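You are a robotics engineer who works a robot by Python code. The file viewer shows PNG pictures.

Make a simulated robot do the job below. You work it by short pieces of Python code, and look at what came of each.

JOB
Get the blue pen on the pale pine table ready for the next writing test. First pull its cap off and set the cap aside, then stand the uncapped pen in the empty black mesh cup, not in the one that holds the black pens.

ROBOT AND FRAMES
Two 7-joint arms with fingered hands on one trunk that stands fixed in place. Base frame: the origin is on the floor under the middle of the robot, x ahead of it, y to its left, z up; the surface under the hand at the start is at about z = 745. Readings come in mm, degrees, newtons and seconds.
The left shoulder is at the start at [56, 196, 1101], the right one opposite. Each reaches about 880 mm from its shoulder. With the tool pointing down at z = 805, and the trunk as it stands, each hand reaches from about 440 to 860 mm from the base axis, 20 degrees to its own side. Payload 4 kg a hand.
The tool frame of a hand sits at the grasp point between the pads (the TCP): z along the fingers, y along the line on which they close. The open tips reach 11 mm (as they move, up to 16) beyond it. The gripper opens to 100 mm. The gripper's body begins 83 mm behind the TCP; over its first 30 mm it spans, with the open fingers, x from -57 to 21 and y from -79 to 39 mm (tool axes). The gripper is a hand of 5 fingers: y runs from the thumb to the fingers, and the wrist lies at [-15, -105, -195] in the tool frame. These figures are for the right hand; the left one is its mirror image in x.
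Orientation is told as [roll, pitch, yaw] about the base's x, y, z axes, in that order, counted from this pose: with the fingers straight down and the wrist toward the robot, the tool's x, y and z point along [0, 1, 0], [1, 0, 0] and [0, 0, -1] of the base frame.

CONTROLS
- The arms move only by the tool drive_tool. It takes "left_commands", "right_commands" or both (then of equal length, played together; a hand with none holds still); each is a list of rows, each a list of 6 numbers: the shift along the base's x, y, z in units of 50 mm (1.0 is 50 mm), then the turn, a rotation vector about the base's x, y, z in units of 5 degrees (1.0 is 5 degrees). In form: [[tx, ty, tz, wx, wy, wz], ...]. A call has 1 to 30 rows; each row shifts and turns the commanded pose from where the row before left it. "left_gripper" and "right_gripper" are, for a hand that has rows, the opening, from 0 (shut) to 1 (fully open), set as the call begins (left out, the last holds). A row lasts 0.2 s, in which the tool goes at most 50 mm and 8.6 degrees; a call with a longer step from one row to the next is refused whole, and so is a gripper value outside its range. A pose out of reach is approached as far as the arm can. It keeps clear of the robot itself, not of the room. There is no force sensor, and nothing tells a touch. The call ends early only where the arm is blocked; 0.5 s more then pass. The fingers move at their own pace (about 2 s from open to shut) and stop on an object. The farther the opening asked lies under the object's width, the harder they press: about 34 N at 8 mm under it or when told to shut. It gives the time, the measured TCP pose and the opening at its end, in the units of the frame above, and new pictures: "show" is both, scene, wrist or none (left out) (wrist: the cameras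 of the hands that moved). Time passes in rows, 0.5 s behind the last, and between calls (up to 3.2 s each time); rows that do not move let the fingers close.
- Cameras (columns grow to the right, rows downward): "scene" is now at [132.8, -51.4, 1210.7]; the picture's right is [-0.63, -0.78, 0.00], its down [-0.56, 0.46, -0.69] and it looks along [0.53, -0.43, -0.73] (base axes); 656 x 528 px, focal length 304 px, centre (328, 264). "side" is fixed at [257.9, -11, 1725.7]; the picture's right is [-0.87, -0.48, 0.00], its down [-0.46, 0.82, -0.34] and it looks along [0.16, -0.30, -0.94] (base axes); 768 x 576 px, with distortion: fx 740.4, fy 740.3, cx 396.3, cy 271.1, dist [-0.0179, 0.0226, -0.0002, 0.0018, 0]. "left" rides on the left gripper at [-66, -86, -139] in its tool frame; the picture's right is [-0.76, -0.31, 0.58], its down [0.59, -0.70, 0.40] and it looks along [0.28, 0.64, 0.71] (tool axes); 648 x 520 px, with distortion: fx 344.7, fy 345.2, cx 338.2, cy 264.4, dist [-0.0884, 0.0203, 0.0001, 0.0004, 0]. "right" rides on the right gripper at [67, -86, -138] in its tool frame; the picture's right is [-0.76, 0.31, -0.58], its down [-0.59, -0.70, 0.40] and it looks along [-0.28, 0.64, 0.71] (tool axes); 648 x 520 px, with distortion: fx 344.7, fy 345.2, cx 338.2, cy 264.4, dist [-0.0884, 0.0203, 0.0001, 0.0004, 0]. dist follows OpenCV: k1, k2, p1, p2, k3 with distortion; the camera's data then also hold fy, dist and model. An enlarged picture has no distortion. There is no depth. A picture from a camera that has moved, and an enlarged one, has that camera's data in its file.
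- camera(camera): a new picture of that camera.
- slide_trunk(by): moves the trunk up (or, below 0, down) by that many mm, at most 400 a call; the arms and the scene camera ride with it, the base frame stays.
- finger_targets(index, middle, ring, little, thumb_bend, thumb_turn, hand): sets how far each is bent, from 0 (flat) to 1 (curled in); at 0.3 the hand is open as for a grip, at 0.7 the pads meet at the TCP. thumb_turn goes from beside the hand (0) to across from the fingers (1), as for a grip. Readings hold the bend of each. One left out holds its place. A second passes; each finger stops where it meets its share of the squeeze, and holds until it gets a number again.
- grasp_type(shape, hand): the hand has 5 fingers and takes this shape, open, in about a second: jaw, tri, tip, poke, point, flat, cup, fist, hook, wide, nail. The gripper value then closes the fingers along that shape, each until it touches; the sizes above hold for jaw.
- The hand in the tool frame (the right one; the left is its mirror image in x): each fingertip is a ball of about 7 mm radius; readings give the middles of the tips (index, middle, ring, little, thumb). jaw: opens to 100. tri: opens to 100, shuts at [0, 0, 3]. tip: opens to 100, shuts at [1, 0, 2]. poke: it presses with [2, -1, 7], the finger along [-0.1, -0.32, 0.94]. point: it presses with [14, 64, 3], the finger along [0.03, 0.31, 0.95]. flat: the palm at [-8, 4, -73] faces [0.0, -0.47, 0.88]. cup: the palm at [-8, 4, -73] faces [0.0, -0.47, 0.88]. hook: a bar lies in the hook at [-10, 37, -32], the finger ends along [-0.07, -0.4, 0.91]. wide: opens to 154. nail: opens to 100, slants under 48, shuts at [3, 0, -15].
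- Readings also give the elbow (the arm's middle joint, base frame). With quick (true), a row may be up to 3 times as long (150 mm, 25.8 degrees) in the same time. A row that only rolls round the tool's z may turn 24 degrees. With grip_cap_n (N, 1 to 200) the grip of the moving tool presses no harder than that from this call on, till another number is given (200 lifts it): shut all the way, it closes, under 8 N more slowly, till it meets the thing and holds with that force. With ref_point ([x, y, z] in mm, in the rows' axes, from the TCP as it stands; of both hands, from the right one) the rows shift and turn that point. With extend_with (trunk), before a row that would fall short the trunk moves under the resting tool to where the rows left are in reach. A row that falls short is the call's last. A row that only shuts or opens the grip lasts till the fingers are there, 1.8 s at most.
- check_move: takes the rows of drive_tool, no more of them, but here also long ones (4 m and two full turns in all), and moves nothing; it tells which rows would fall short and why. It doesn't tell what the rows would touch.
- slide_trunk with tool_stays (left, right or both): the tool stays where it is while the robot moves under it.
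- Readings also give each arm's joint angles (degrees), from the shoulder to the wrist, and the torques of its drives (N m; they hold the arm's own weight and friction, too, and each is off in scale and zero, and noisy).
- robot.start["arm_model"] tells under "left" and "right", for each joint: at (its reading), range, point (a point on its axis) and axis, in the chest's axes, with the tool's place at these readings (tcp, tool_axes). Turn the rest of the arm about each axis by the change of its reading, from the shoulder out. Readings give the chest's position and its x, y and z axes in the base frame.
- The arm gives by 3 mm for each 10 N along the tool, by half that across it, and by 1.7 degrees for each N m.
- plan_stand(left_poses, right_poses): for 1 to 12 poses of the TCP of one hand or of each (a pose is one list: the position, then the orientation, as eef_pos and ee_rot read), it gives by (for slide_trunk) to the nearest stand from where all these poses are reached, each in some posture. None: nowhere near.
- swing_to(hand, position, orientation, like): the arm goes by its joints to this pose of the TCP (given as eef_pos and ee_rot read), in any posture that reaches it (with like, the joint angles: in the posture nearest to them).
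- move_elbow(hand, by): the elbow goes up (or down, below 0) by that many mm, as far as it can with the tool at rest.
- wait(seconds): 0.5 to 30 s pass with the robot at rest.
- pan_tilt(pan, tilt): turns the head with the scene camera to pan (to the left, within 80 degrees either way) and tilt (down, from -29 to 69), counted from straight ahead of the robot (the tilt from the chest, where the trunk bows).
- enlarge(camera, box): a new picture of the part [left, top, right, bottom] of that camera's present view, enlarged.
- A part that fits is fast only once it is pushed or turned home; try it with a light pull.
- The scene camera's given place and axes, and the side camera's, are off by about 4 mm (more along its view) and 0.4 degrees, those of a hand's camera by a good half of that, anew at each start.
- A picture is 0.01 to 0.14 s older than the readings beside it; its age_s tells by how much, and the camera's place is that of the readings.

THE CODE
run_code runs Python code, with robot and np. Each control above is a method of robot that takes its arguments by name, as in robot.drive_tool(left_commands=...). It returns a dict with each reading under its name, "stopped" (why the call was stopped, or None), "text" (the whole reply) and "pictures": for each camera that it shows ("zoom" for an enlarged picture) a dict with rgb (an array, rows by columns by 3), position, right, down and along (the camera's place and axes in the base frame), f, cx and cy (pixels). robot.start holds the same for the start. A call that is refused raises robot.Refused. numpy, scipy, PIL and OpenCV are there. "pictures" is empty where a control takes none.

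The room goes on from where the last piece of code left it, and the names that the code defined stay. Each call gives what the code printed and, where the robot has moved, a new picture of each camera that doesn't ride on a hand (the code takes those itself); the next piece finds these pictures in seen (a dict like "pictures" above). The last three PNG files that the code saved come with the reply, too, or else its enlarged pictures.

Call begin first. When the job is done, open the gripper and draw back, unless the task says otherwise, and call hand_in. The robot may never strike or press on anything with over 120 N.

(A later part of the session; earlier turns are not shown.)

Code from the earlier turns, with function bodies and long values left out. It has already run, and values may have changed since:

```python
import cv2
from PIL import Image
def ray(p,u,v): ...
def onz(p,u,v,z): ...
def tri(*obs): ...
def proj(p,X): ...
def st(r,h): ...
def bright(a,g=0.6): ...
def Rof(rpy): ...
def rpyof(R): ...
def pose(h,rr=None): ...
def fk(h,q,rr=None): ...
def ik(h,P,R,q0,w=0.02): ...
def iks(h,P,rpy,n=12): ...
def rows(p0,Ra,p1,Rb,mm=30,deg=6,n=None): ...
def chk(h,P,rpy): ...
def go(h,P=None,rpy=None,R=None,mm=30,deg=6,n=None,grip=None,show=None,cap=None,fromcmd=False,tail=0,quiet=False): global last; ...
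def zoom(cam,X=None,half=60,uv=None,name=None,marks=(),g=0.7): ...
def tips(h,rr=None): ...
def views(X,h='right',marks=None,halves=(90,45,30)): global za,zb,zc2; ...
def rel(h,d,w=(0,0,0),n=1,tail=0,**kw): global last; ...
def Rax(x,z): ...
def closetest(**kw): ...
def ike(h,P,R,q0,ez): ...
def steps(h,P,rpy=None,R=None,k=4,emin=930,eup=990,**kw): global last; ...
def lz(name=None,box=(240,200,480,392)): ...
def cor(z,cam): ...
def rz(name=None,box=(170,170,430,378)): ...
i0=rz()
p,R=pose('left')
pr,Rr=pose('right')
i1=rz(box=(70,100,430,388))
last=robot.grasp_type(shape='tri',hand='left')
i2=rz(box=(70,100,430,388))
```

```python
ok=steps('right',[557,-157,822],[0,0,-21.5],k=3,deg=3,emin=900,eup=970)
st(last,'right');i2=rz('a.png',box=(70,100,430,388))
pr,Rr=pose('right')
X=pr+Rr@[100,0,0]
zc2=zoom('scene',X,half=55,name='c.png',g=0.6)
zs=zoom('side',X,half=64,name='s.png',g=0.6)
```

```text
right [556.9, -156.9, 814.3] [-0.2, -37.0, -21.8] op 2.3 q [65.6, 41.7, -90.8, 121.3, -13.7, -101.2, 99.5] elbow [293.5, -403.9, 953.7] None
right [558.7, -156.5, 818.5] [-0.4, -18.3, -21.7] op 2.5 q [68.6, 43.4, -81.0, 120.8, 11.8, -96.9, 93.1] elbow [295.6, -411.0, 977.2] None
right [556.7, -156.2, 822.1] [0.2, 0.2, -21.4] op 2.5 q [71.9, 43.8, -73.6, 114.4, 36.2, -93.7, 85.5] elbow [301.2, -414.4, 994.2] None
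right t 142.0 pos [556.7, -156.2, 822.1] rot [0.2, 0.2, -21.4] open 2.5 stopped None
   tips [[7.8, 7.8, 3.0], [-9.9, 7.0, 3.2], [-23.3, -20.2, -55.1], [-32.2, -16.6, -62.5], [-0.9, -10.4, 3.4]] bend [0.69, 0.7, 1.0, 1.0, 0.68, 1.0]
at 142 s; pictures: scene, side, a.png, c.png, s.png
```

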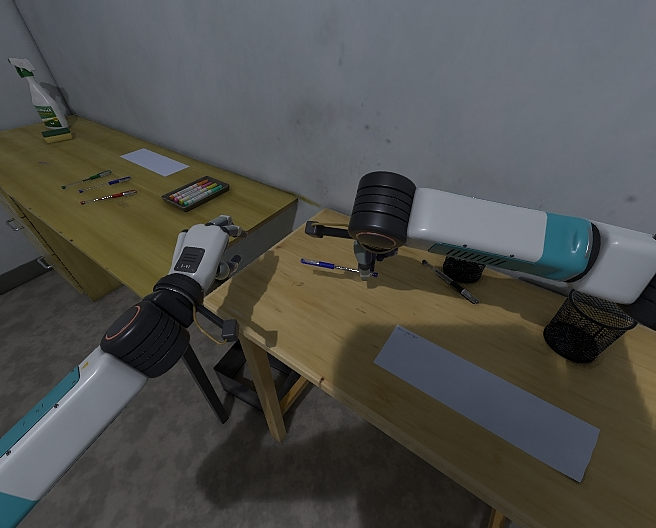

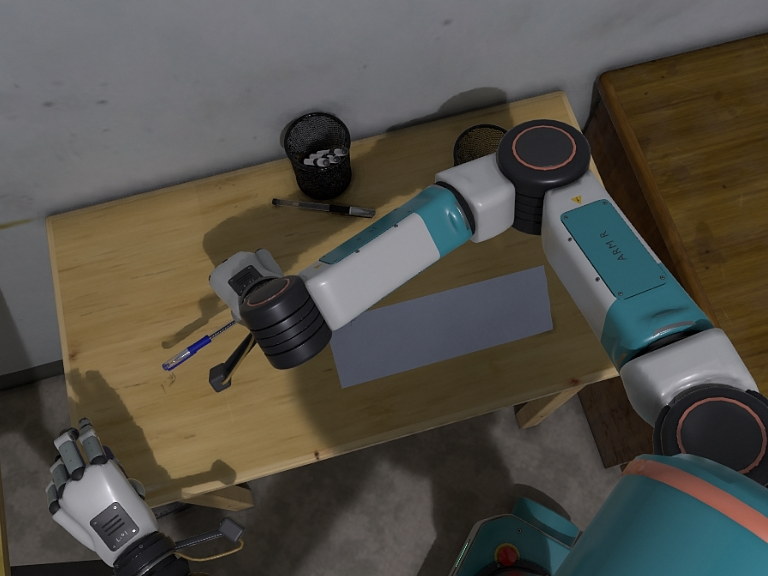

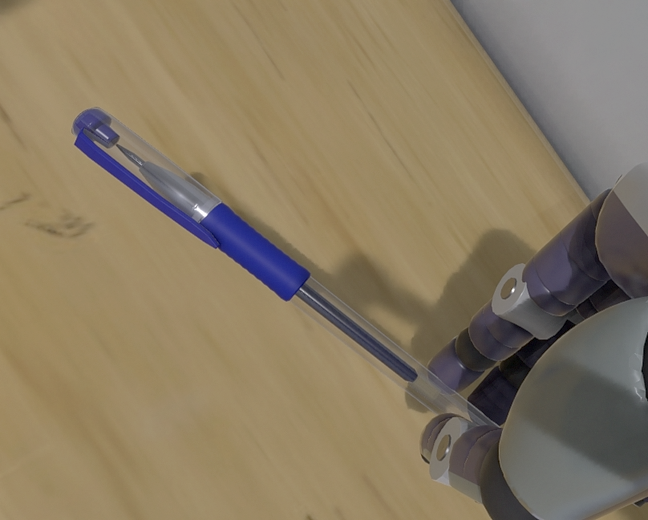

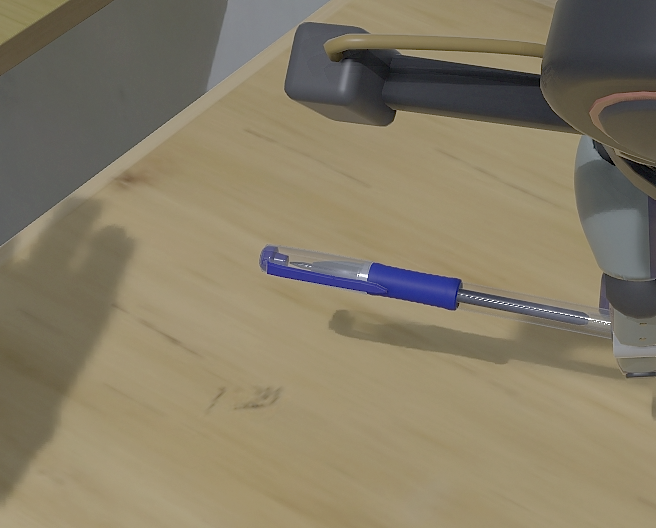

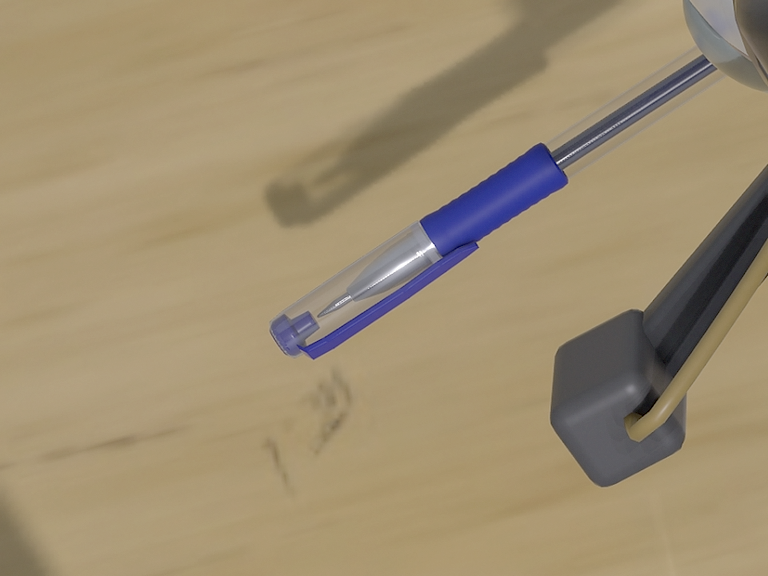

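```python
Rl=Rof([0,-58,-21.5])
C=pr+Rr@[111,0,1];print(C)
pre=C-Rl[:,2]*36
ok=steps('left',pre,R=Rl,k=2,emin=0,mm=20)
p,R=pose('left');TL=tips('left');M=[TL[0],TL[1],TL[4]]
za=zoom('right',C-Rr[:,0]*30,half=150,name='a.png',marks=M,g=0.7)
zb=zoom('left',C-Rr[:,0]*35,half=140,name='b.png',marks=M+tips('right')[:1],g=0.6)
zs=zoom('side',C-Rr[:,0]*20,half=64,name='s.png',g=0.6,marks=M)
st(last,'right')
```

```text
[597.2 -52.8 821.5]
left [590.6, 13.5, 855.4] [-0.1, -56.3, -21.4] op 30.2 q [24.0, 25.7, -40.3, 113.8, -31.9, -29.9, 59.0] elbow [172.2, 327.2, 807.0] None
left [567.4, -40.3, 841.6] [0.5, -58.2, -22.0] op 30.2 q [18.9, 16.0, -41.2, 111.8, -43.0, -28.5, 58.2] elbow [147.2, 270.3, 776.3] None
right t 144.5 pos [556.8, -156.4, 822.0] rot [0.2, 0.2, -21.4] open 2.5 stopped None
   tips [[7.8, 7.8, 3.0], [-9.9, 7.0, 3.2], [-23.3, -20.2, -55.1], [-32.2, -16.6, -62.5], [-0.9, -10.4, 3.4]] bend [0.69, 0.7, 1.0, 1.0, 0.68, 1.0]
at 144 s; pictures: scene, side, a.png, b.png, s.png
```

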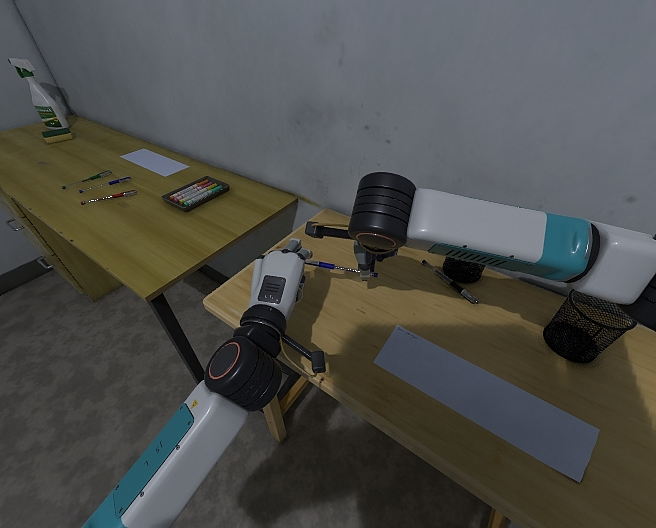

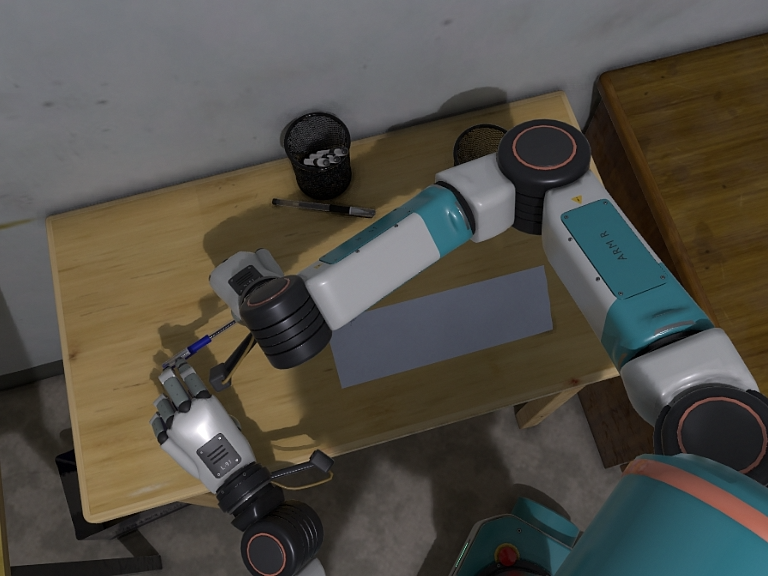

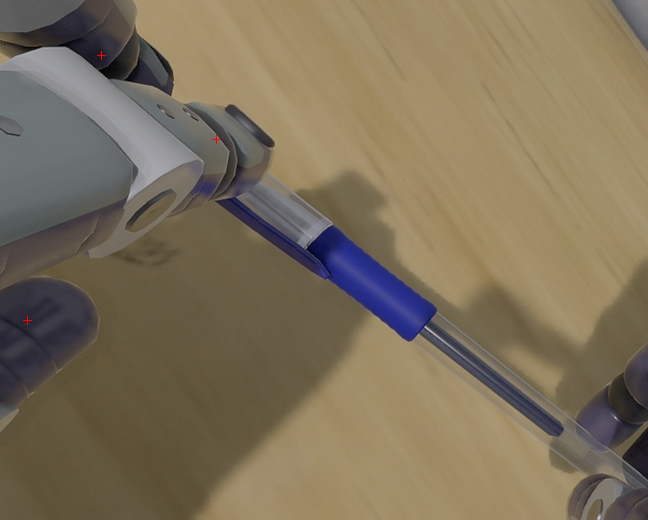

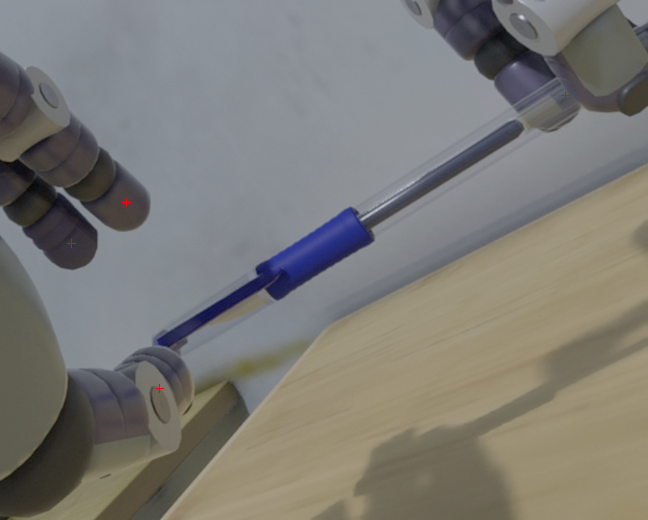

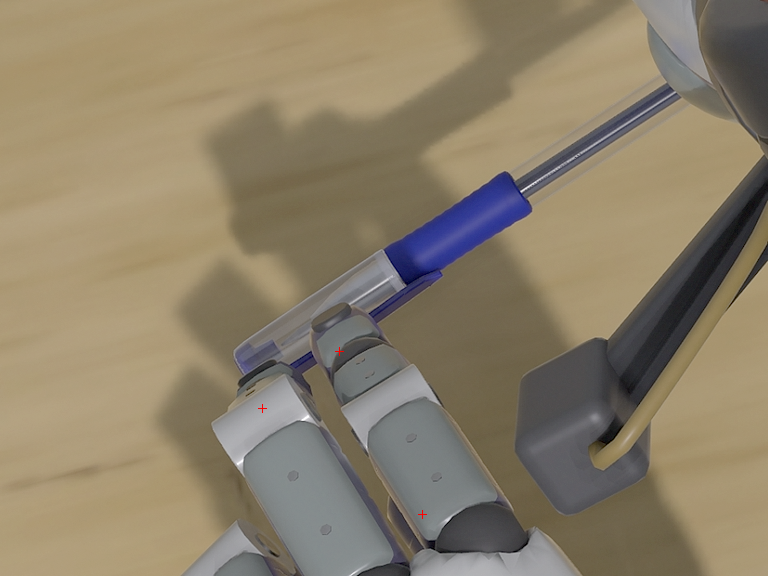

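```python
print([proj(zs,t) for t in M],[proj(za,t) for t in M])
res={}
for n,a_,b_,s_ in [('capmouth',(319,238),(266,281),(395,267)),('gripend',(424,326),(364,225),(521,193)),('ink',(561,433),(521,126),None),('captip',None,(157,345),(240,362))]:
    for ca in ((11,-2),(-17,-5)):
        if a_:
            X,e=tri((za,a_[0]+ca[0],a_[1]+ca[1]),(zb,b_[0]+2,b_[1]+3));print(n,ca,X,e,'L',R.T@(X-p),'R',Rr.T@(X-pr))
    if s_:
        X,e=tri((cor(zs,'side'),*s_),(zb,b_[0]+2,b_[1]+3));print(n,'side',X,e,'L',R.T@(X-p),'R',Rr.T@(X-pr))
```

```text
[array([339. , 351.4]), array([261.5, 407.9]), array([422.2, 514.1])] [array([215.8, 139. ]), array([101.2,  55.5]), array([ 27.4, 319.9])]
capmouth (11, -2) [593.2 -75.1 821. ] [1.7, 1.7] L [-22.9   2.   42.1] R [88.9  4.4  1.4]
capmouth (-17, -5) [591.  -72.2 821.3] [0.8, 0.8] L [-21.1   0.6  39.2] R [90.7  1.2  1.1]
capmouth side [593.6 -74.3 821. ] [0.9, 0.9] L [-22.1   2.   42.1] R [89.7  4.5  1.4]
gripend (11, -2) [ 580.6 -101.2  819.6] [1.9, 1.9] L [-51.9  -0.2  41. ] R [59.9  2.2  2.7]
gripend (-17, -5) [578.5 -97.7 819.6] [0.9, 0.9] L [-49.4  -1.9  38.2] R [62.4 -1.   2.7]
gripend side [ 580.2 -100.3  819.4] [1.2, 1.2] L [-51.2  -0.7  40.4] R [60.6  1.5  2.9]
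ink (11, -2) [ 563.3 -139.   819.2] [1.9, 1.9] L [-93.4  -1.6  39.2] R [18.4 -0.1  3. ]
ink (-17, -5) [ 561.4 -134.6  818.9] [1.2, 1.2] L [-90.   -3.6  36.5] R [21.9 -3.5  3.3]
captip side [609.6 -41.6 822.7] [1.0, 1.0] L [14.2  4.8 43.8] R [126.    7.4  -0.1]
at 144 s; pictures: none, as the robot has not moved
```

```python
apen=R@np.array([1,0.054,0.036]);apen/=np.linalg.norm(apen)
zl=R[:,2]-apen*(R[:,2]@apen)
Rl=Rax(apen,zl);Cc=p+R@[-3.5,2.3,41]
print(apen*100,rpyof(Rl),Cc)
go('left',Cc-Rl@[-0.5,0,0.5],R=Rl,mm=8,tail=1)
p,R=pose('left');TL=tips('left');M=[TL[0],TL[1],TL[4]]
print(R.T@(Cc-p))
za=zoom('right',Cc-apen*15,half=110,name='a.png',marks=M,g=0.7)
zb=zoom('left',Cc-apen*20,half=110,name='b.png',marks=M,g=0.6)
zs=zoom('side',Cc-apen*20,half=64,name='s.png',g=0.6,marks=M)
print([proj(zs,t) for t in M],[proj(za,t) for t in M],[proj(zb,t) for t in M])
```

```text
[42.2 90.6  3.1] [  3.4 -58.  -27.8] [599.7 -56.7 821.9]
left t 145.9 pos [601.6, -57.0, 821.0] rot [2.5, -57.9, -26.6] open 30.2 stopped None
   tips [[-9.1, 22.2, 4.2], [9.2, 22.3, 4.4], [22.5, -15.7, -41.2], [32.9, -15.4, -49.0], [-0.1, -23.6, 2.4]] bend [0.58, 0.58, 0.93, 0.96, 0.58, 1.0]
   q [23.2, 13.9, -41.1, 102.2, -43.5, -21.6, 60.5] elbow [173.4, 259.2, 782.1]
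[-0.5 -0.2 -2.1]
[array([275.9, 235.2]), array([197.9, 285.4]), array([348.9, 400.8])] [array([404.6, 129. ]), array([304.5,  43.1]), array([197.2, 301.9])] [array([246.6, 208.3]), array([175. , 261.8]), array([291. , 449.8])]
at 146 s; pictures: scene, side, a.png, b.png, s.png
```

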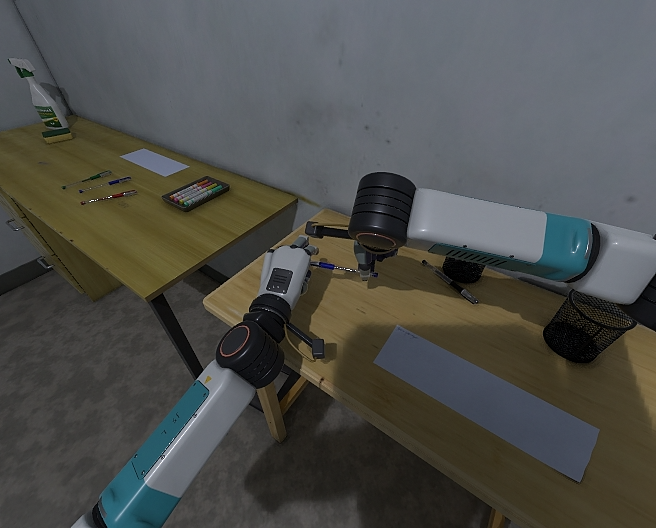

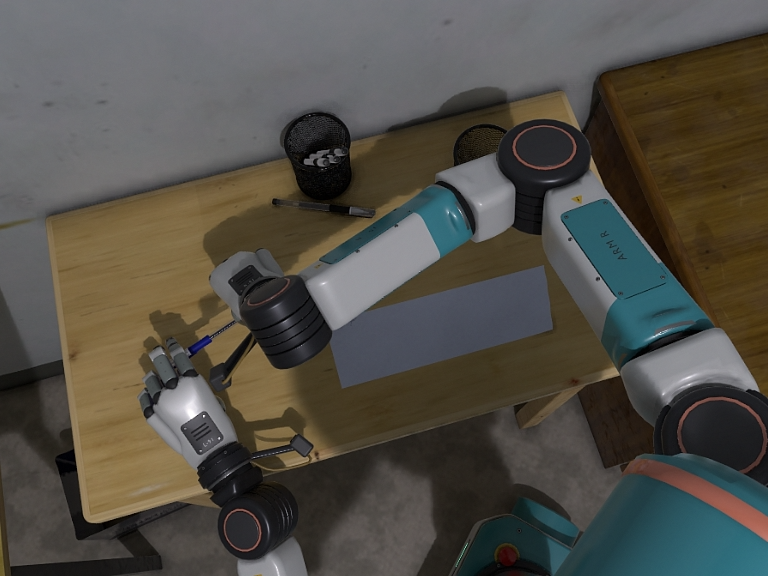

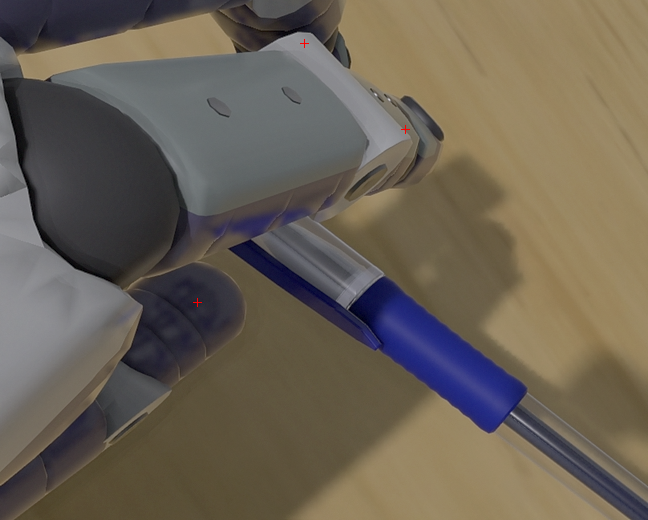

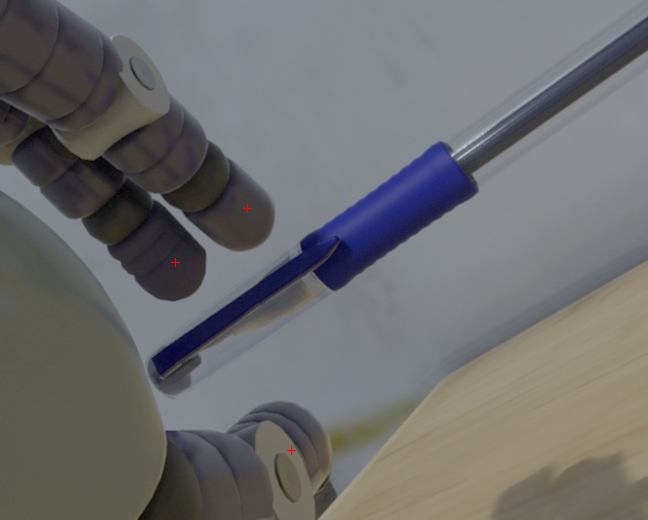

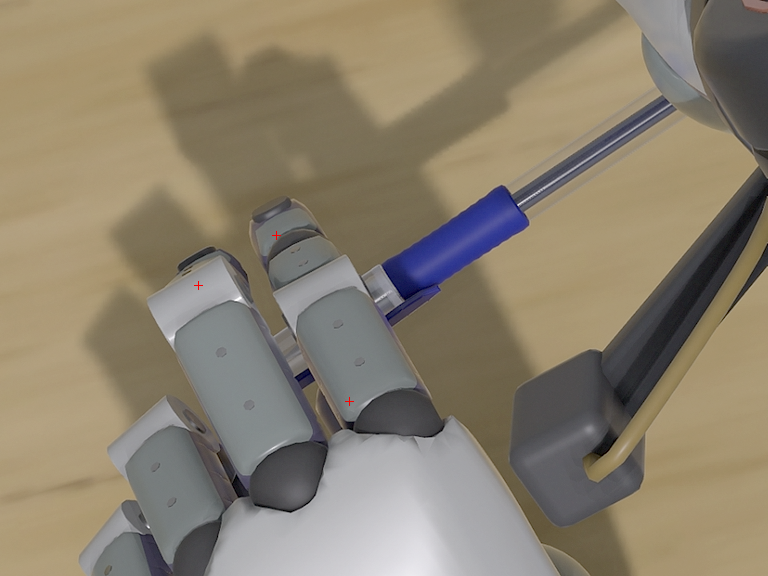

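```python
for n,a_,b_,s_ in [('capmouth',(366,294),(317,267),(392,282)),('gripend',(511,410),(461,167),(517,207))]:
    X,e=tri((za,a_[0]+1,a_[1]-11),(zb,b_[0]+7,b_[1]-2));print(n,X,e,'L',R.T@(X-p))
    X,e=tri((zs,s_[0]-8,s_[1]+3),(zb,b_[0]+7,b_[1]-2));print(n,'side',X,e,'L',R.T@(X-p))
```

```text
capmouth [593.  -74.5 820.2] [0.1, 0.1] L [-19.5  -0.6  -0.3]
capmouth side [592.5 -74.9 820.2] [0.4, 0.4] L [-20.1  -0.7  -0.6]
gripend [ 580.7 -100.9  819.4] [0.1, 0.1] L [-48.6  -0.8  -0.5]
gripend side [ 579.  -101.1  819.4] [0.6, 0.6] L [-49.5  -1.6  -1.7]
at 146 s; pictures: none, as the robot has not moved
```

```python
rel('left',R@[0,-0.5,-1.0],n=1)
rel('left',[0,0,0],tail=3,left_gripper=0,grip_cap_n=6)
BL=(230,160,490,368)
i0=lz(box=BL)
rel('left',[0,0,0],tail=5,left_gripper=0,grip_cap_n=15)
i1=lz(box=BL);st(last,'left');st(last,'right');print(last['right_joint torques'])
i2=rz(box=(70,100,430,388))
zs=zoom('side',Cc-apen*20,half=64,g=0.6)
Image.fromarray(np.vstack([np.hstack([i0['im'][:519],i1['im'][:519]]),np.hstack([i2['im'][:519],zs['im'][:519,60:708]])])).save('a.png')
```

```text
left [599.3, -54.6, 819.8] [2.5, -57.9, -26.5] op 30.2 tq [11.0, 0.72, 3.16, 6.86, -0.39, 0.31, 0.09] tips [-9.1, 22.2, 4.2] [-0.1, -23.6, 2.4] None
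left [599.3, -54.7, 819.9] [2.5, -57.9, -26.6] op 7.6 tq [11.17, 0.91, 3.08, 7.06, -0.47, 0.44, 0.15] tips [-8.2, 9.1, 2.4] [0.1, -10.0, 2.9] None
left [599.4, -54.8, 819.9] [2.3, -57.9, -26.6] op 0.8 tq [10.01, 0.63, 4.21, 6.78, -0.5, 0.35, 0.11] tips [-7.6, 6.7, 1.5] [-1.2, -4.3, 0.5] None
left t 150.0 pos [599.4, -54.8, 819.9] rot [2.3, -57.9, -26.6] open 0.8 stopped None
   tips [[-7.6, 6.7, 1.5], [9.3, 2.2, 2.3], [22.8, -20.2, -54.7], [30.8, -17.1, -62.6], [-1.2, -4.3, 0.5]] bend [0.7, 0.72, 1.0, 1.0, 0.71, 1.0]
right t 150.0 pos [556.7, -156.3, 821.9] rot [0.2, 0.2, -21.3] open 2.5 stopped None
   tips [[7.7, 7.9, 1.9], [-9.0, 7.9, 4.2], [-23.3, -20.2, -55.1], [-32.2, -16.6, -62.5], [-1.0, -10.2, 3.2]] bend [0.7, 0.69, 1.0, 1.0, 0.68, 1.0]
[14.34, 2.41, 5.83, 2.03, -0.75, 0.03, 0.08]
at 150 s; pictures: scene, side, a.png
```

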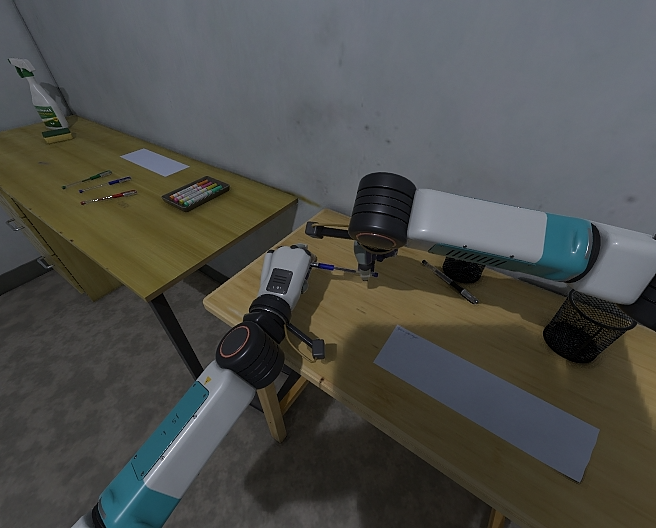

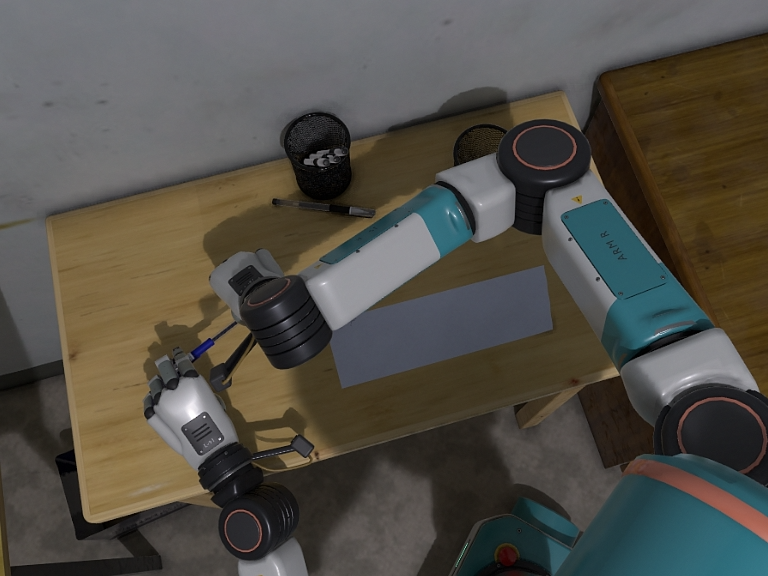

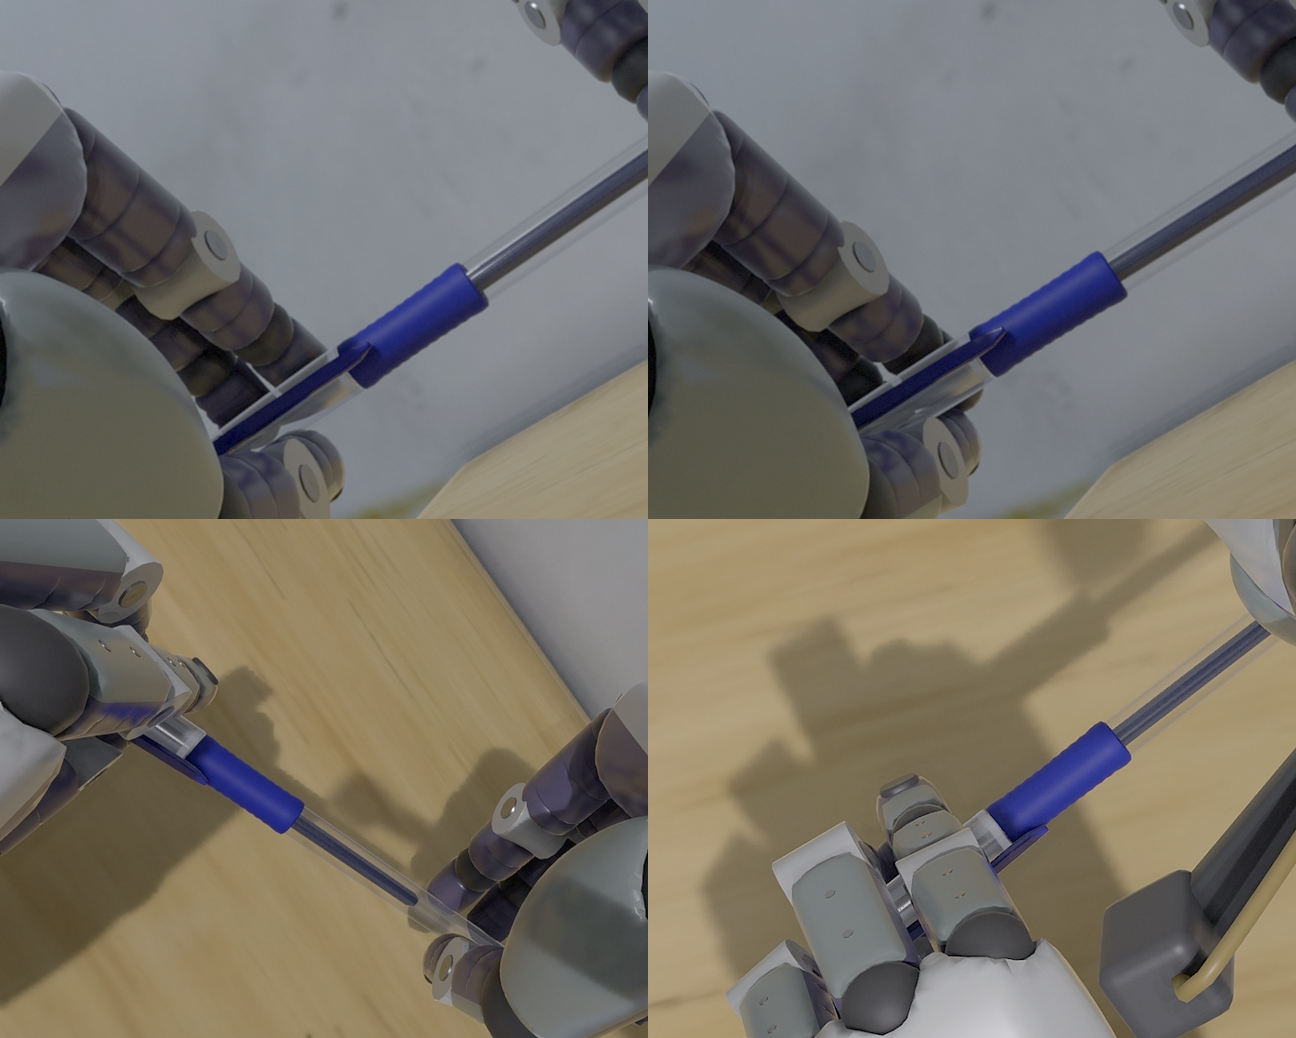

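```python
rel('left',[0,0,0],tail=2,left_gripper=0.25)
st(last,'right')
p,R=pose('left');TL=tips('left');M=[TL[0],TL[1],TL[4]]
za=zoom('right',Cc-apen*40,half=150,name='a.png',marks=M,g=0.7)
zb=zoom('left',Cc-apen*35,half=140,name='b.png',marks=M,g=0.6)
zs=zoom('side',Cc-apen*25,half=64,name='s.png',g=0.6,marks=M)
print([proj(zs,t) for t in M],[proj(za,t) for t in M],[proj(zb,t) for t in M])
```

```text
left [599.3, -54.6, 819.9] [2.5, -57.9, -26.7] op 26.7 tq [10.75, 0.2, 3.29, 6.98, -0.46, 0.35, 0.21] tips [-8.5, 19.3, 3.3] [0.0, -19.7, 2.3] None
right t 152.0 pos [556.7, -156.4, 822.0] rot [0.2, 0.3, -21.5] open 4.4 stopped None
   tips [[8.4, 8.6, 3.1], [-9.4, 6.6, 3.1], [-23.3, -20.2, -55.1], [-32.2, -16.6, -62.5], [1.5, -10.6, 2.1]] bend [0.68, 0.7, 1.0, 1.0, 0.68, 1.0]
[array([267.9, 282.5]), array([197.4, 331. ]), array([325.6, 424.2])] [array([264.4,  98.1]), array([191.6,  40. ]), array([128.6, 206.6])] [array([198. , 276.2]), array([144.9, 315.8]), array([225. , 441.2])]
at 152 s; pictures: scene, side, a.png, b.png, s.png
```

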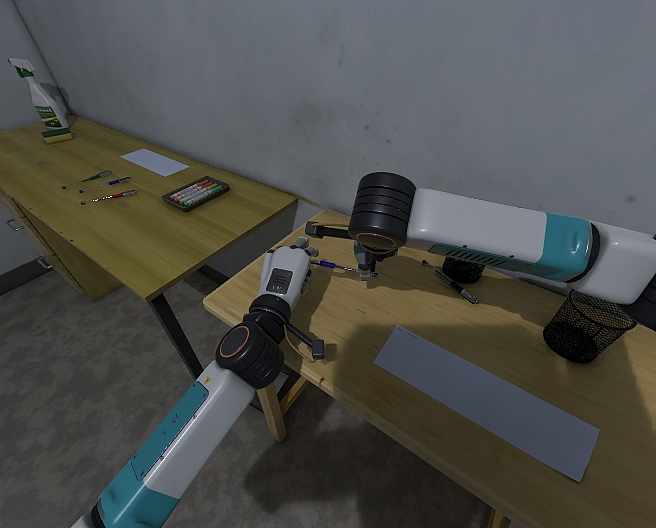

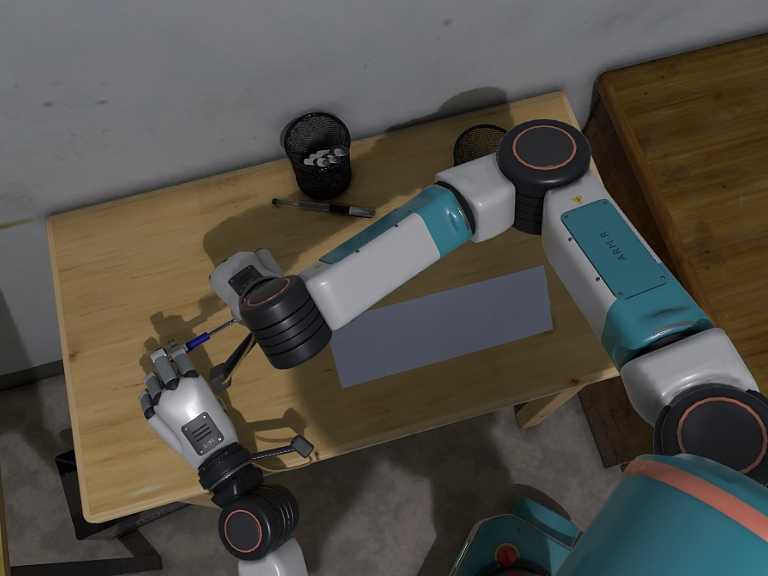

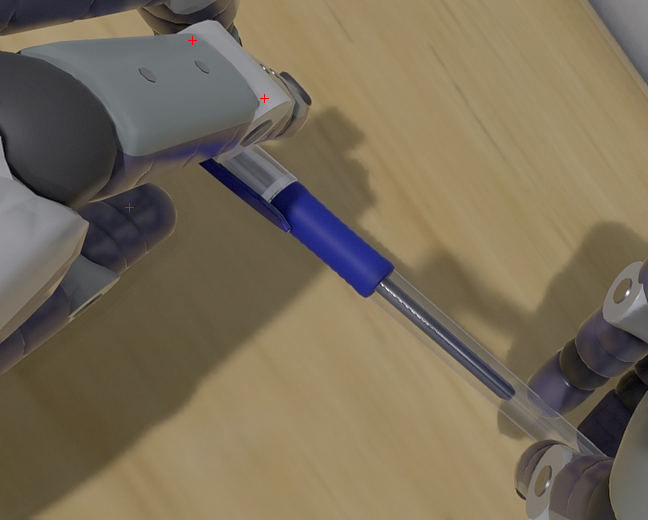

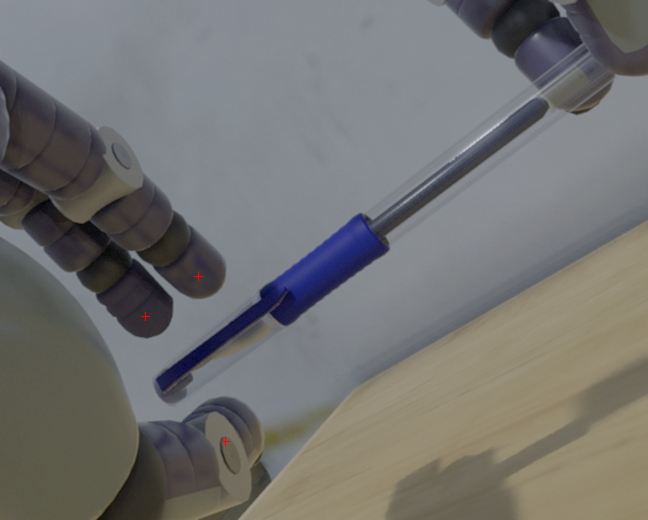

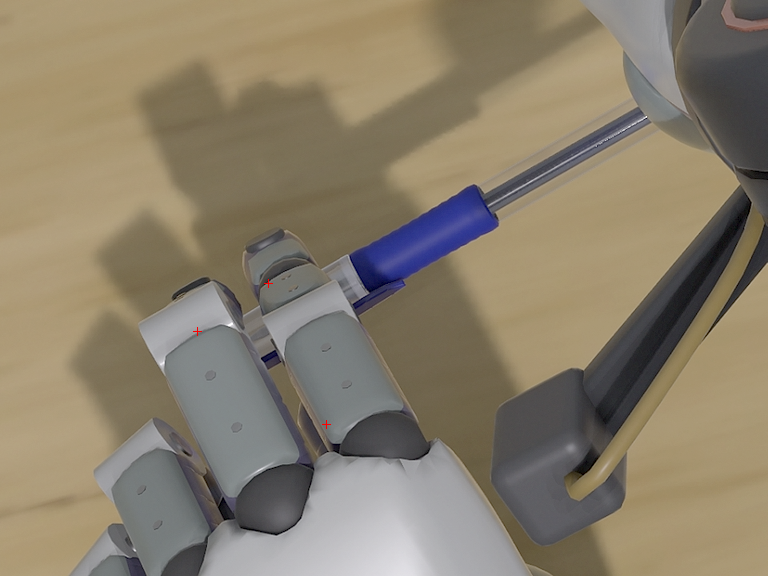

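```python
for n,a_,b_,s_ in [('capmouth',(286,192),(273,306),(358,272)),('gripend',(379,282),(374,232),(487,204)),('ink',(513,396),(547,102),None)]:
    X,e=tri((za,a_[0]-10,a_[1]-7),(zb,b_[0]+4,b_[1]+2));print(n,X,e,'L',R.T@(X-p))
    if s_:
        X,e=tri((zs,s_[0]-9,s_[1]+12),(zb,b_[0]+4,b_[1]+2));print(n,'side',X,e,'L',R.T@(X-p))
    X,e=tri((za,a_[0]+11,a_[1]-2),(zb,b_[0]+4,b_[1]+2));print(n,'   R',Rr.T@(X-pr))
```

```text
capmouth [599.3 -76.7 817.5] [0.7, 0.7] L [-20.2   3.2   8.8]
capmouth side [598.9 -77.3 817.5] [0.1, 0.1] L [-20.8   3.2   8.8]
capmouth    R [87.7 12.5  4.9]
gripend [ 583.9 -100.8  817.5] [0.8, 0.8] L [-48.4   1.7   5.1]
gripend side [ 583.6 -102.1  817.6] [0.6, 0.6] L [-49.8   1.9   5.3]
gripend    R [59.3  7.   4.6]
ink [ 564.  -137.1  818.1] [0.8, 0.8] L [-89.7   1.4   1.8]
ink    R [17.6  2.   3.6]
at 152 s; pictures: none, as the robot has not moved
```

```python
def blue(p):
    a=p['rgb'].astype(int);m=((a[...,2]>1.7*a[...,0]+6)&(a[...,2]>1.7*a[...,1]+6)).astype(np.uint8)
    m=cv2.morphologyEx(m,cv2.MORPH_OPEN,cv2.getStructuringElement(cv2.MORPH_ELLIPSE,(9,9)))
    n,lab,stats,cen=cv2.connectedComponentsWithStats(m)
    if n<2: return None
    k=1+np.argmax(stats[1:,4]);return cen[k],stats[k,4]
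def track():
    a=robot.camera(camera='right')['pictures']['right'];b=robot.camera(camera='left')['pictures']['left']
    ba,bb=blue(a),blue(b)
    p,R=pose('left');pr,Rr=pose('right')
    XL,e=tri((a,ba[0][0]-3.5,ba[0][1]-3),(b,bb[0][0]+2,bb[0][1]+0.5))
    XR,_=tri((a,ba[0][0]+5,ba[0][1]-1),(b,bb[0][0]+2,bb[0][1]+0.5))
    print('t',last['t'],'px',ba[0],bb[0],'L',R.T@(XL-p),'R',Rr.T@(XR-pr),e,'op',last['left_opening'],last['right_opening'])
    return XL
track()
for i in range(3):
    last=robot.wait(seconds=0.5);track()
st(last,'right')
i2=rz('a.png',box=(70,100,430,388))
```

```text
t 152.0 px [208.4 232.6] [403.6 293.8] L [-34.8   2.5   6.1] R [73.6  8.6  4.2] [1.0, 1.0] op 26.7 4.4
t 152.5 px [208.1 232.2] [403.3 294.3] L [-34.5   2.5   6.2] R [73.9  8.8  4.3] [1.1, 1.1] op 26.8 4.5
t 153.0 px [206.7 234.1] [403.7 294.1] L [-34.8   1.7   5.1] R [73.6  7.5  4.3] [1.2, 1.2] op 26.8 3.9
t 153.5 px [206.7 234.1] [403.9 293.9] L [-34.8   1.7   5.1] R [73.5  7.4  4.3] [1.3, 1.3] op 26.8 3.9
right t 153.5 pos [556.7, -156.4, 822.0] rot [0.2, 0.3, -21.5] open 3.9 stopped None
   tips [[8.4, 8.6, 3.1], [-11.6, 7.3, 2.7], [-23.3, -20.2, -55.1], [-32.2, -16.6, -62.5], [-0.2, -10.0, 3.1]] bend [0.69, 0.7, 1.0, 1.0, 0.69, 1.0]
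at 154 s; pictures: scene, side, a.png
```

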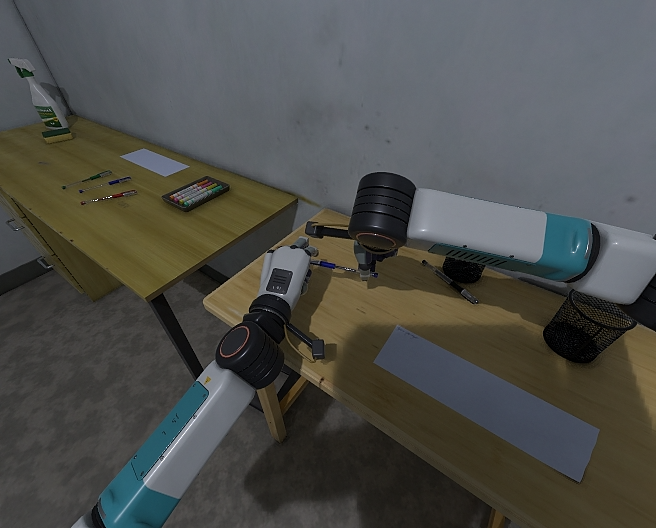

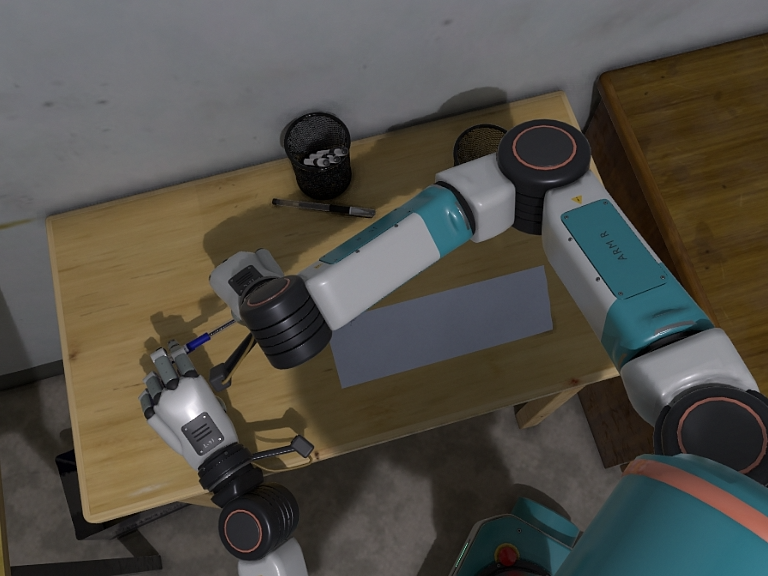

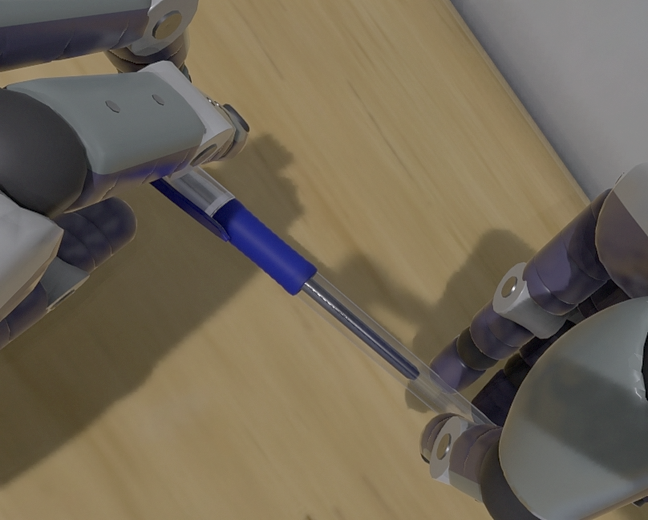

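```python
p,R=pose('left')
apen=R@np.array([1,0.02,0.065]);apen/=np.linalg.norm(apen)
Rl=Rax(apen,R[:,2]-apen*(R[:,2]@apen))
go('left',p+R@[-1,2.3,5.8],R=Rl,n=2,tail=1,quiet=True)
def capL():
    XL=track();p,R=pose('left');pr,Rr=pose('right')
    g=R.T@(XL-p)+[0,0,0.5];b=R.T@(pr+Rr@[0,-1,3]-p)
    c=g+(g-b)*(-g[0])/(g[0]-b[0]);print('   cap at',c,'slope',100*(g-b)/np.linalg.norm(g-b));return c
c=capL()
if abs(c[2]-2.2)>1 or abs(c[1])>1.5:
    p,R=pose('left');rel('left',R@[0,c[1],c[2]-2.2],tail=1);c=capL()
```

```text
t 154.3 px [205.  234.3] [397.9 293.9] L [-32.1  -0.9  -0.6] R [73.9  5.9  3.2] [1.2, 1.2] op 26.8 3.4
   cap at [ 0. -2. -1.] slope [99.9 -3.6 -2.9]
left [601.3, -58.3, 819.5] [1.6, -58.0, -29.6] op 26.8 tq [10.98, 0.15, 3.99, 6.25, -0.43, 0.42, 0.19] tips [-8.5, 19.3, 3.3] [0.0, -19.7, 2.3] None
t 154.9 px [198.5 241.5] [392.6 288.8] L [-32.7  -0.4  -3.9] R [74.  -0.2  1.5] [1.3, 1.3] op 26.8 3.3
   cap at [ 0.  -2.4 -6.9] slope [ 99.2  -6.  -10.8]
at 155 s; pictures: scene, side
```

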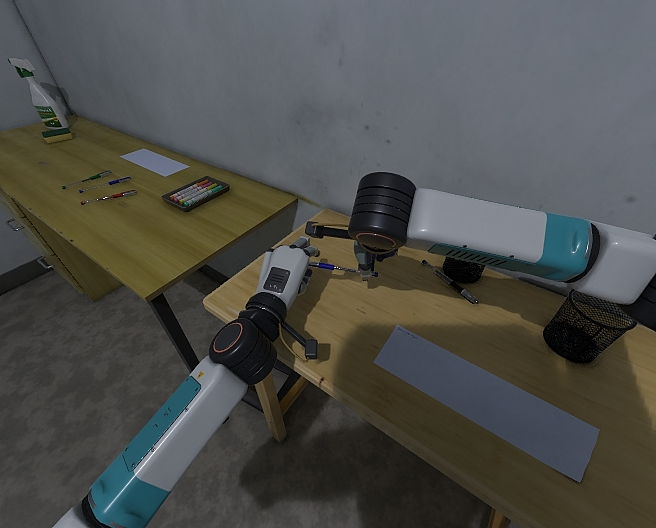

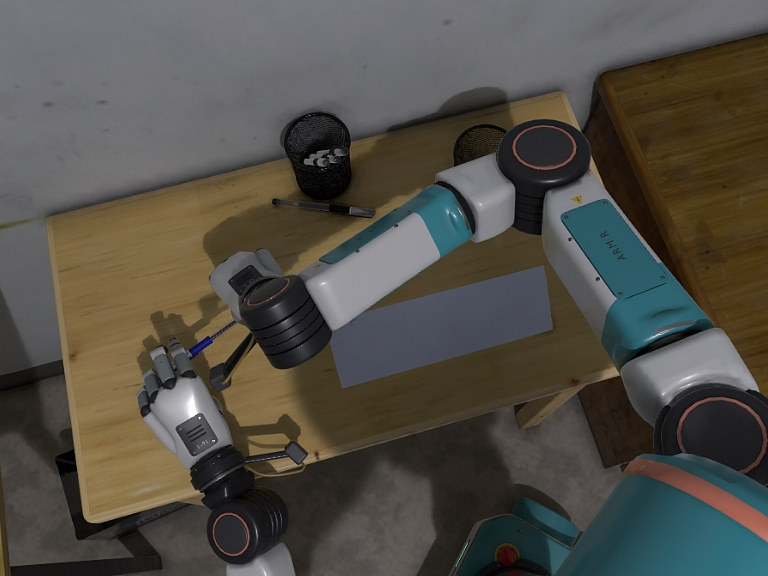

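```python
for i in range(8):
    last=robot.wait(seconds=0.5);capL();print('     ',last['right_fingertips'][0],last['right_fingertips'][1],last['right_fingertips'][4])
i2=rz('a.png',box=(70,100,430,388))
```

```text
t 155.4 px [196.2 243.2] [389.9 286.6] L [-32.7  -0.4  -6.8] R [74.1 -2.7 -0.2] [1.3, 1.3] op 26.8 2.8
   cap at [  0.   -2.3 -11. ] slope [ 98.8  -5.8 -14.3]
      [8.4, 8.6, 3.1] [-7.1, 9.1, 3.6] [-0.9, -9.8, 3.2]
t 155.9 px [196.5 242.1] [389.5 287.2] L [-32.4  -0.2  -6.4] R [74.3 -2.2 -0.2] [1.2, 1.2] op 26.8 2.9
   cap at [  0.   -2.  -10.4] slope [ 98.9  -5.4 -13.8]
      [8.4, 8.6, 3.1] [-7.1, 9.1, 3.6] [-0.9, -9.8, 3.2]
t 156.4 px [197.6 239.9] [389.3 287.6] L [-32.    0.4  -5.3] R [74.6 -0.8 -0.1] [1.2, 1.2] op 26.8 3.3
   cap at [ 0.  -1.1 -8.7] slope [ 99.1  -4.6 -12.2]
      [8.4, 8.6, 3.1] [-6.6, 7.8, 3.7] [0.4, -9.8, 2.7]
t 156.9 px [202.7 236. ] [392.5 289.1] L [-32.    1.4  -1.1] R [74.1  3.3  1.2] [1.2, 1.2] op 26.8 3.6
   cap at [ 0.   0.3 -2.8] slope [99.7 -3.3 -6.8]
      [8.4, 8.6, 3.1] [-9.2, 8.3, 4.5] [0.4, -9.8, 2.7]
t 157.5 px [204.1 234.4] [393.3 289.8] L [-31.8   1.7   0.4] R [74.1  4.8  1.8] [1.2, 1.2] op 26.8 3.6
   cap at [ 0.   0.8 -0.6] slope [99.8 -2.9 -4.9]
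      [8.4, 8.6, 3.1] [-9.6, 6.7, 3.8] [0.4, -9.8, 2.7]
t 158.0 px [204.1 234.3] [393.4 289.8] L [-31.8   1.7   0.3] R [74.1  4.8  1.7] [1.2, 1.2] op 26.8 3.6
   cap at [ 0.   0.8 -0.7] slope [99.8 -2.8 -4.9]
      [8.4, 8.6, 3.1] [-9.6, 6.7, 3.8] [0.4, -9.8, 2.7]
t 158.5 px [204.1 234.3] [393.4 289.8] L [-31.8   1.7   0.3] R [74.1  4.7  1.7] [1.2, 1.2] op 26.8 3.6
   cap at [-0.   0.8 -0.7] slope [99.8 -2.9 -5. ]
      [8.4, 8.6, 3.1] [-9.6, 6.7, 3.8] [0.4, -9.8, 2.7]
t 159.0 px [204.2 234.4] [393.3 289.9] L [-31.7   1.8   0.5] R [74.1  4.7  1.7] [1.2, 1.2] op 26.8 3.6
   cap at [ 0.   0.8 -0.6] slope [99.8 -2.9 -4.9]
      [8.4, 8.6, 3.1] [-9.6, 6.7, 3.8] [0.4, -9.8, 2.7]
at 159 s; pictures: scene, side, a.png
```

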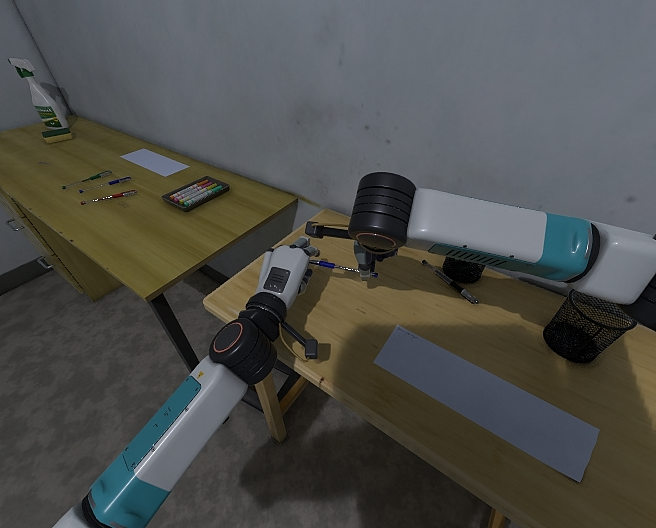

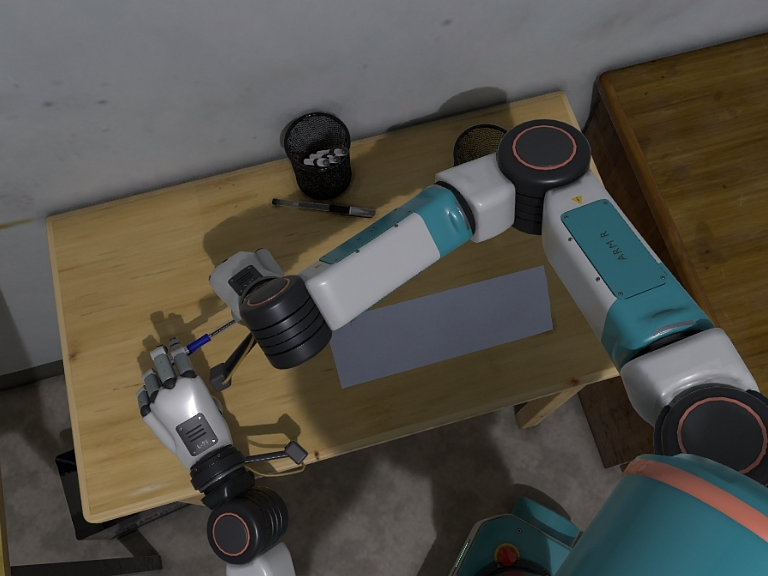

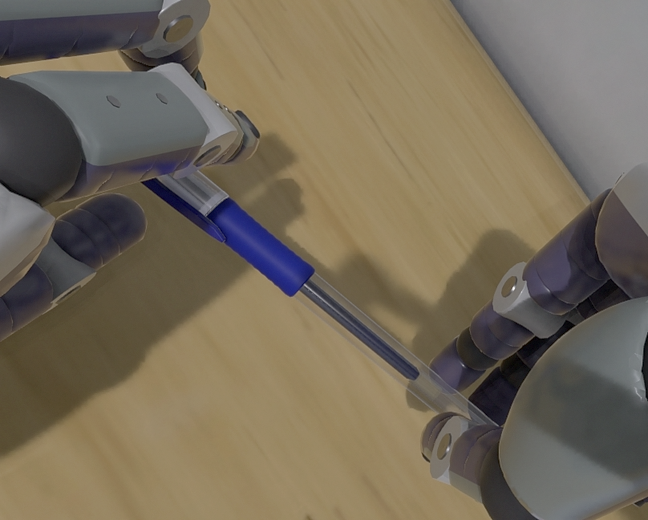

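```python
p,R=pose('left')
w=np.degrees(R@np.cross([1,0,0],[1,-0.02,-0.035]))
rel('left',R@[1.5,0.8,-2.6],w=w,tail=1,left_gripper=0.19)
c=capL()
if abs(c[2]-2.2)>1.0 or abs(c[1])>1.8:
    p,R=pose('left');rel('left',R@[0,c[1],c[2]-2.2],tail=1);c=capL()
if abs(c[2]-2.2)<1.3:
    rel('left',[0,0,0],tail=0,left_gripper=0,grip_cap_n=8);capL()
    for i in range(3):
        last=robot.wait(seconds=0.5);capL();print('     ',last['left_fingertips'][0],last['left_fingertips'][1],last['left_fingertips'][4])
i1=lz(box=BL);i2=rz(box=(70,100,430,388))
Image.fromarray(np.hstack([i1['im'][:519],i2['im'][:519]])).save('a.png')
```

```text
left [600.1, -55.6, 820.4] [1.7, -58.1, -27.5] op 21.0 tq [11.27, 0.48, 3.76, 6.36, -0.44, 0.46, 0.2] tips [-9.0, 16.9, 3.4] [0.3, -14.9, 2.4] None
t 159.8 px [198.7 236.8] [398.1 290.7] L [-32.8   0.7  -1.4] R [75.6  1.4  1. ] [0.8, 0.8] op 21.0 2.8
   cap at [ 0.  -0.1 -2.9] slope [99.8 -2.5 -5.9]
left [596.8, -53.7, 824.5] [1.7, -58.1, -27.5] op 17.6 tq [10.18, 1.33, 3.93, 6.46, -0.28, 0.31, 0.11] tips [-9.0, 16.9, 3.4] [-0.1, -16.7, 2.9] None
t 160.4 px [203.5 235.2] [406.7 296.5] L [-33.5  -0.8   8.2] R [74.9  5.1  3.3] [0.6, 0.6] op 17.6 3.1
   cap at [ 0.  -1.7  8.6] slope [100.   -2.5  -0.4]
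at 160 s; pictures: scene, side, a.png
```

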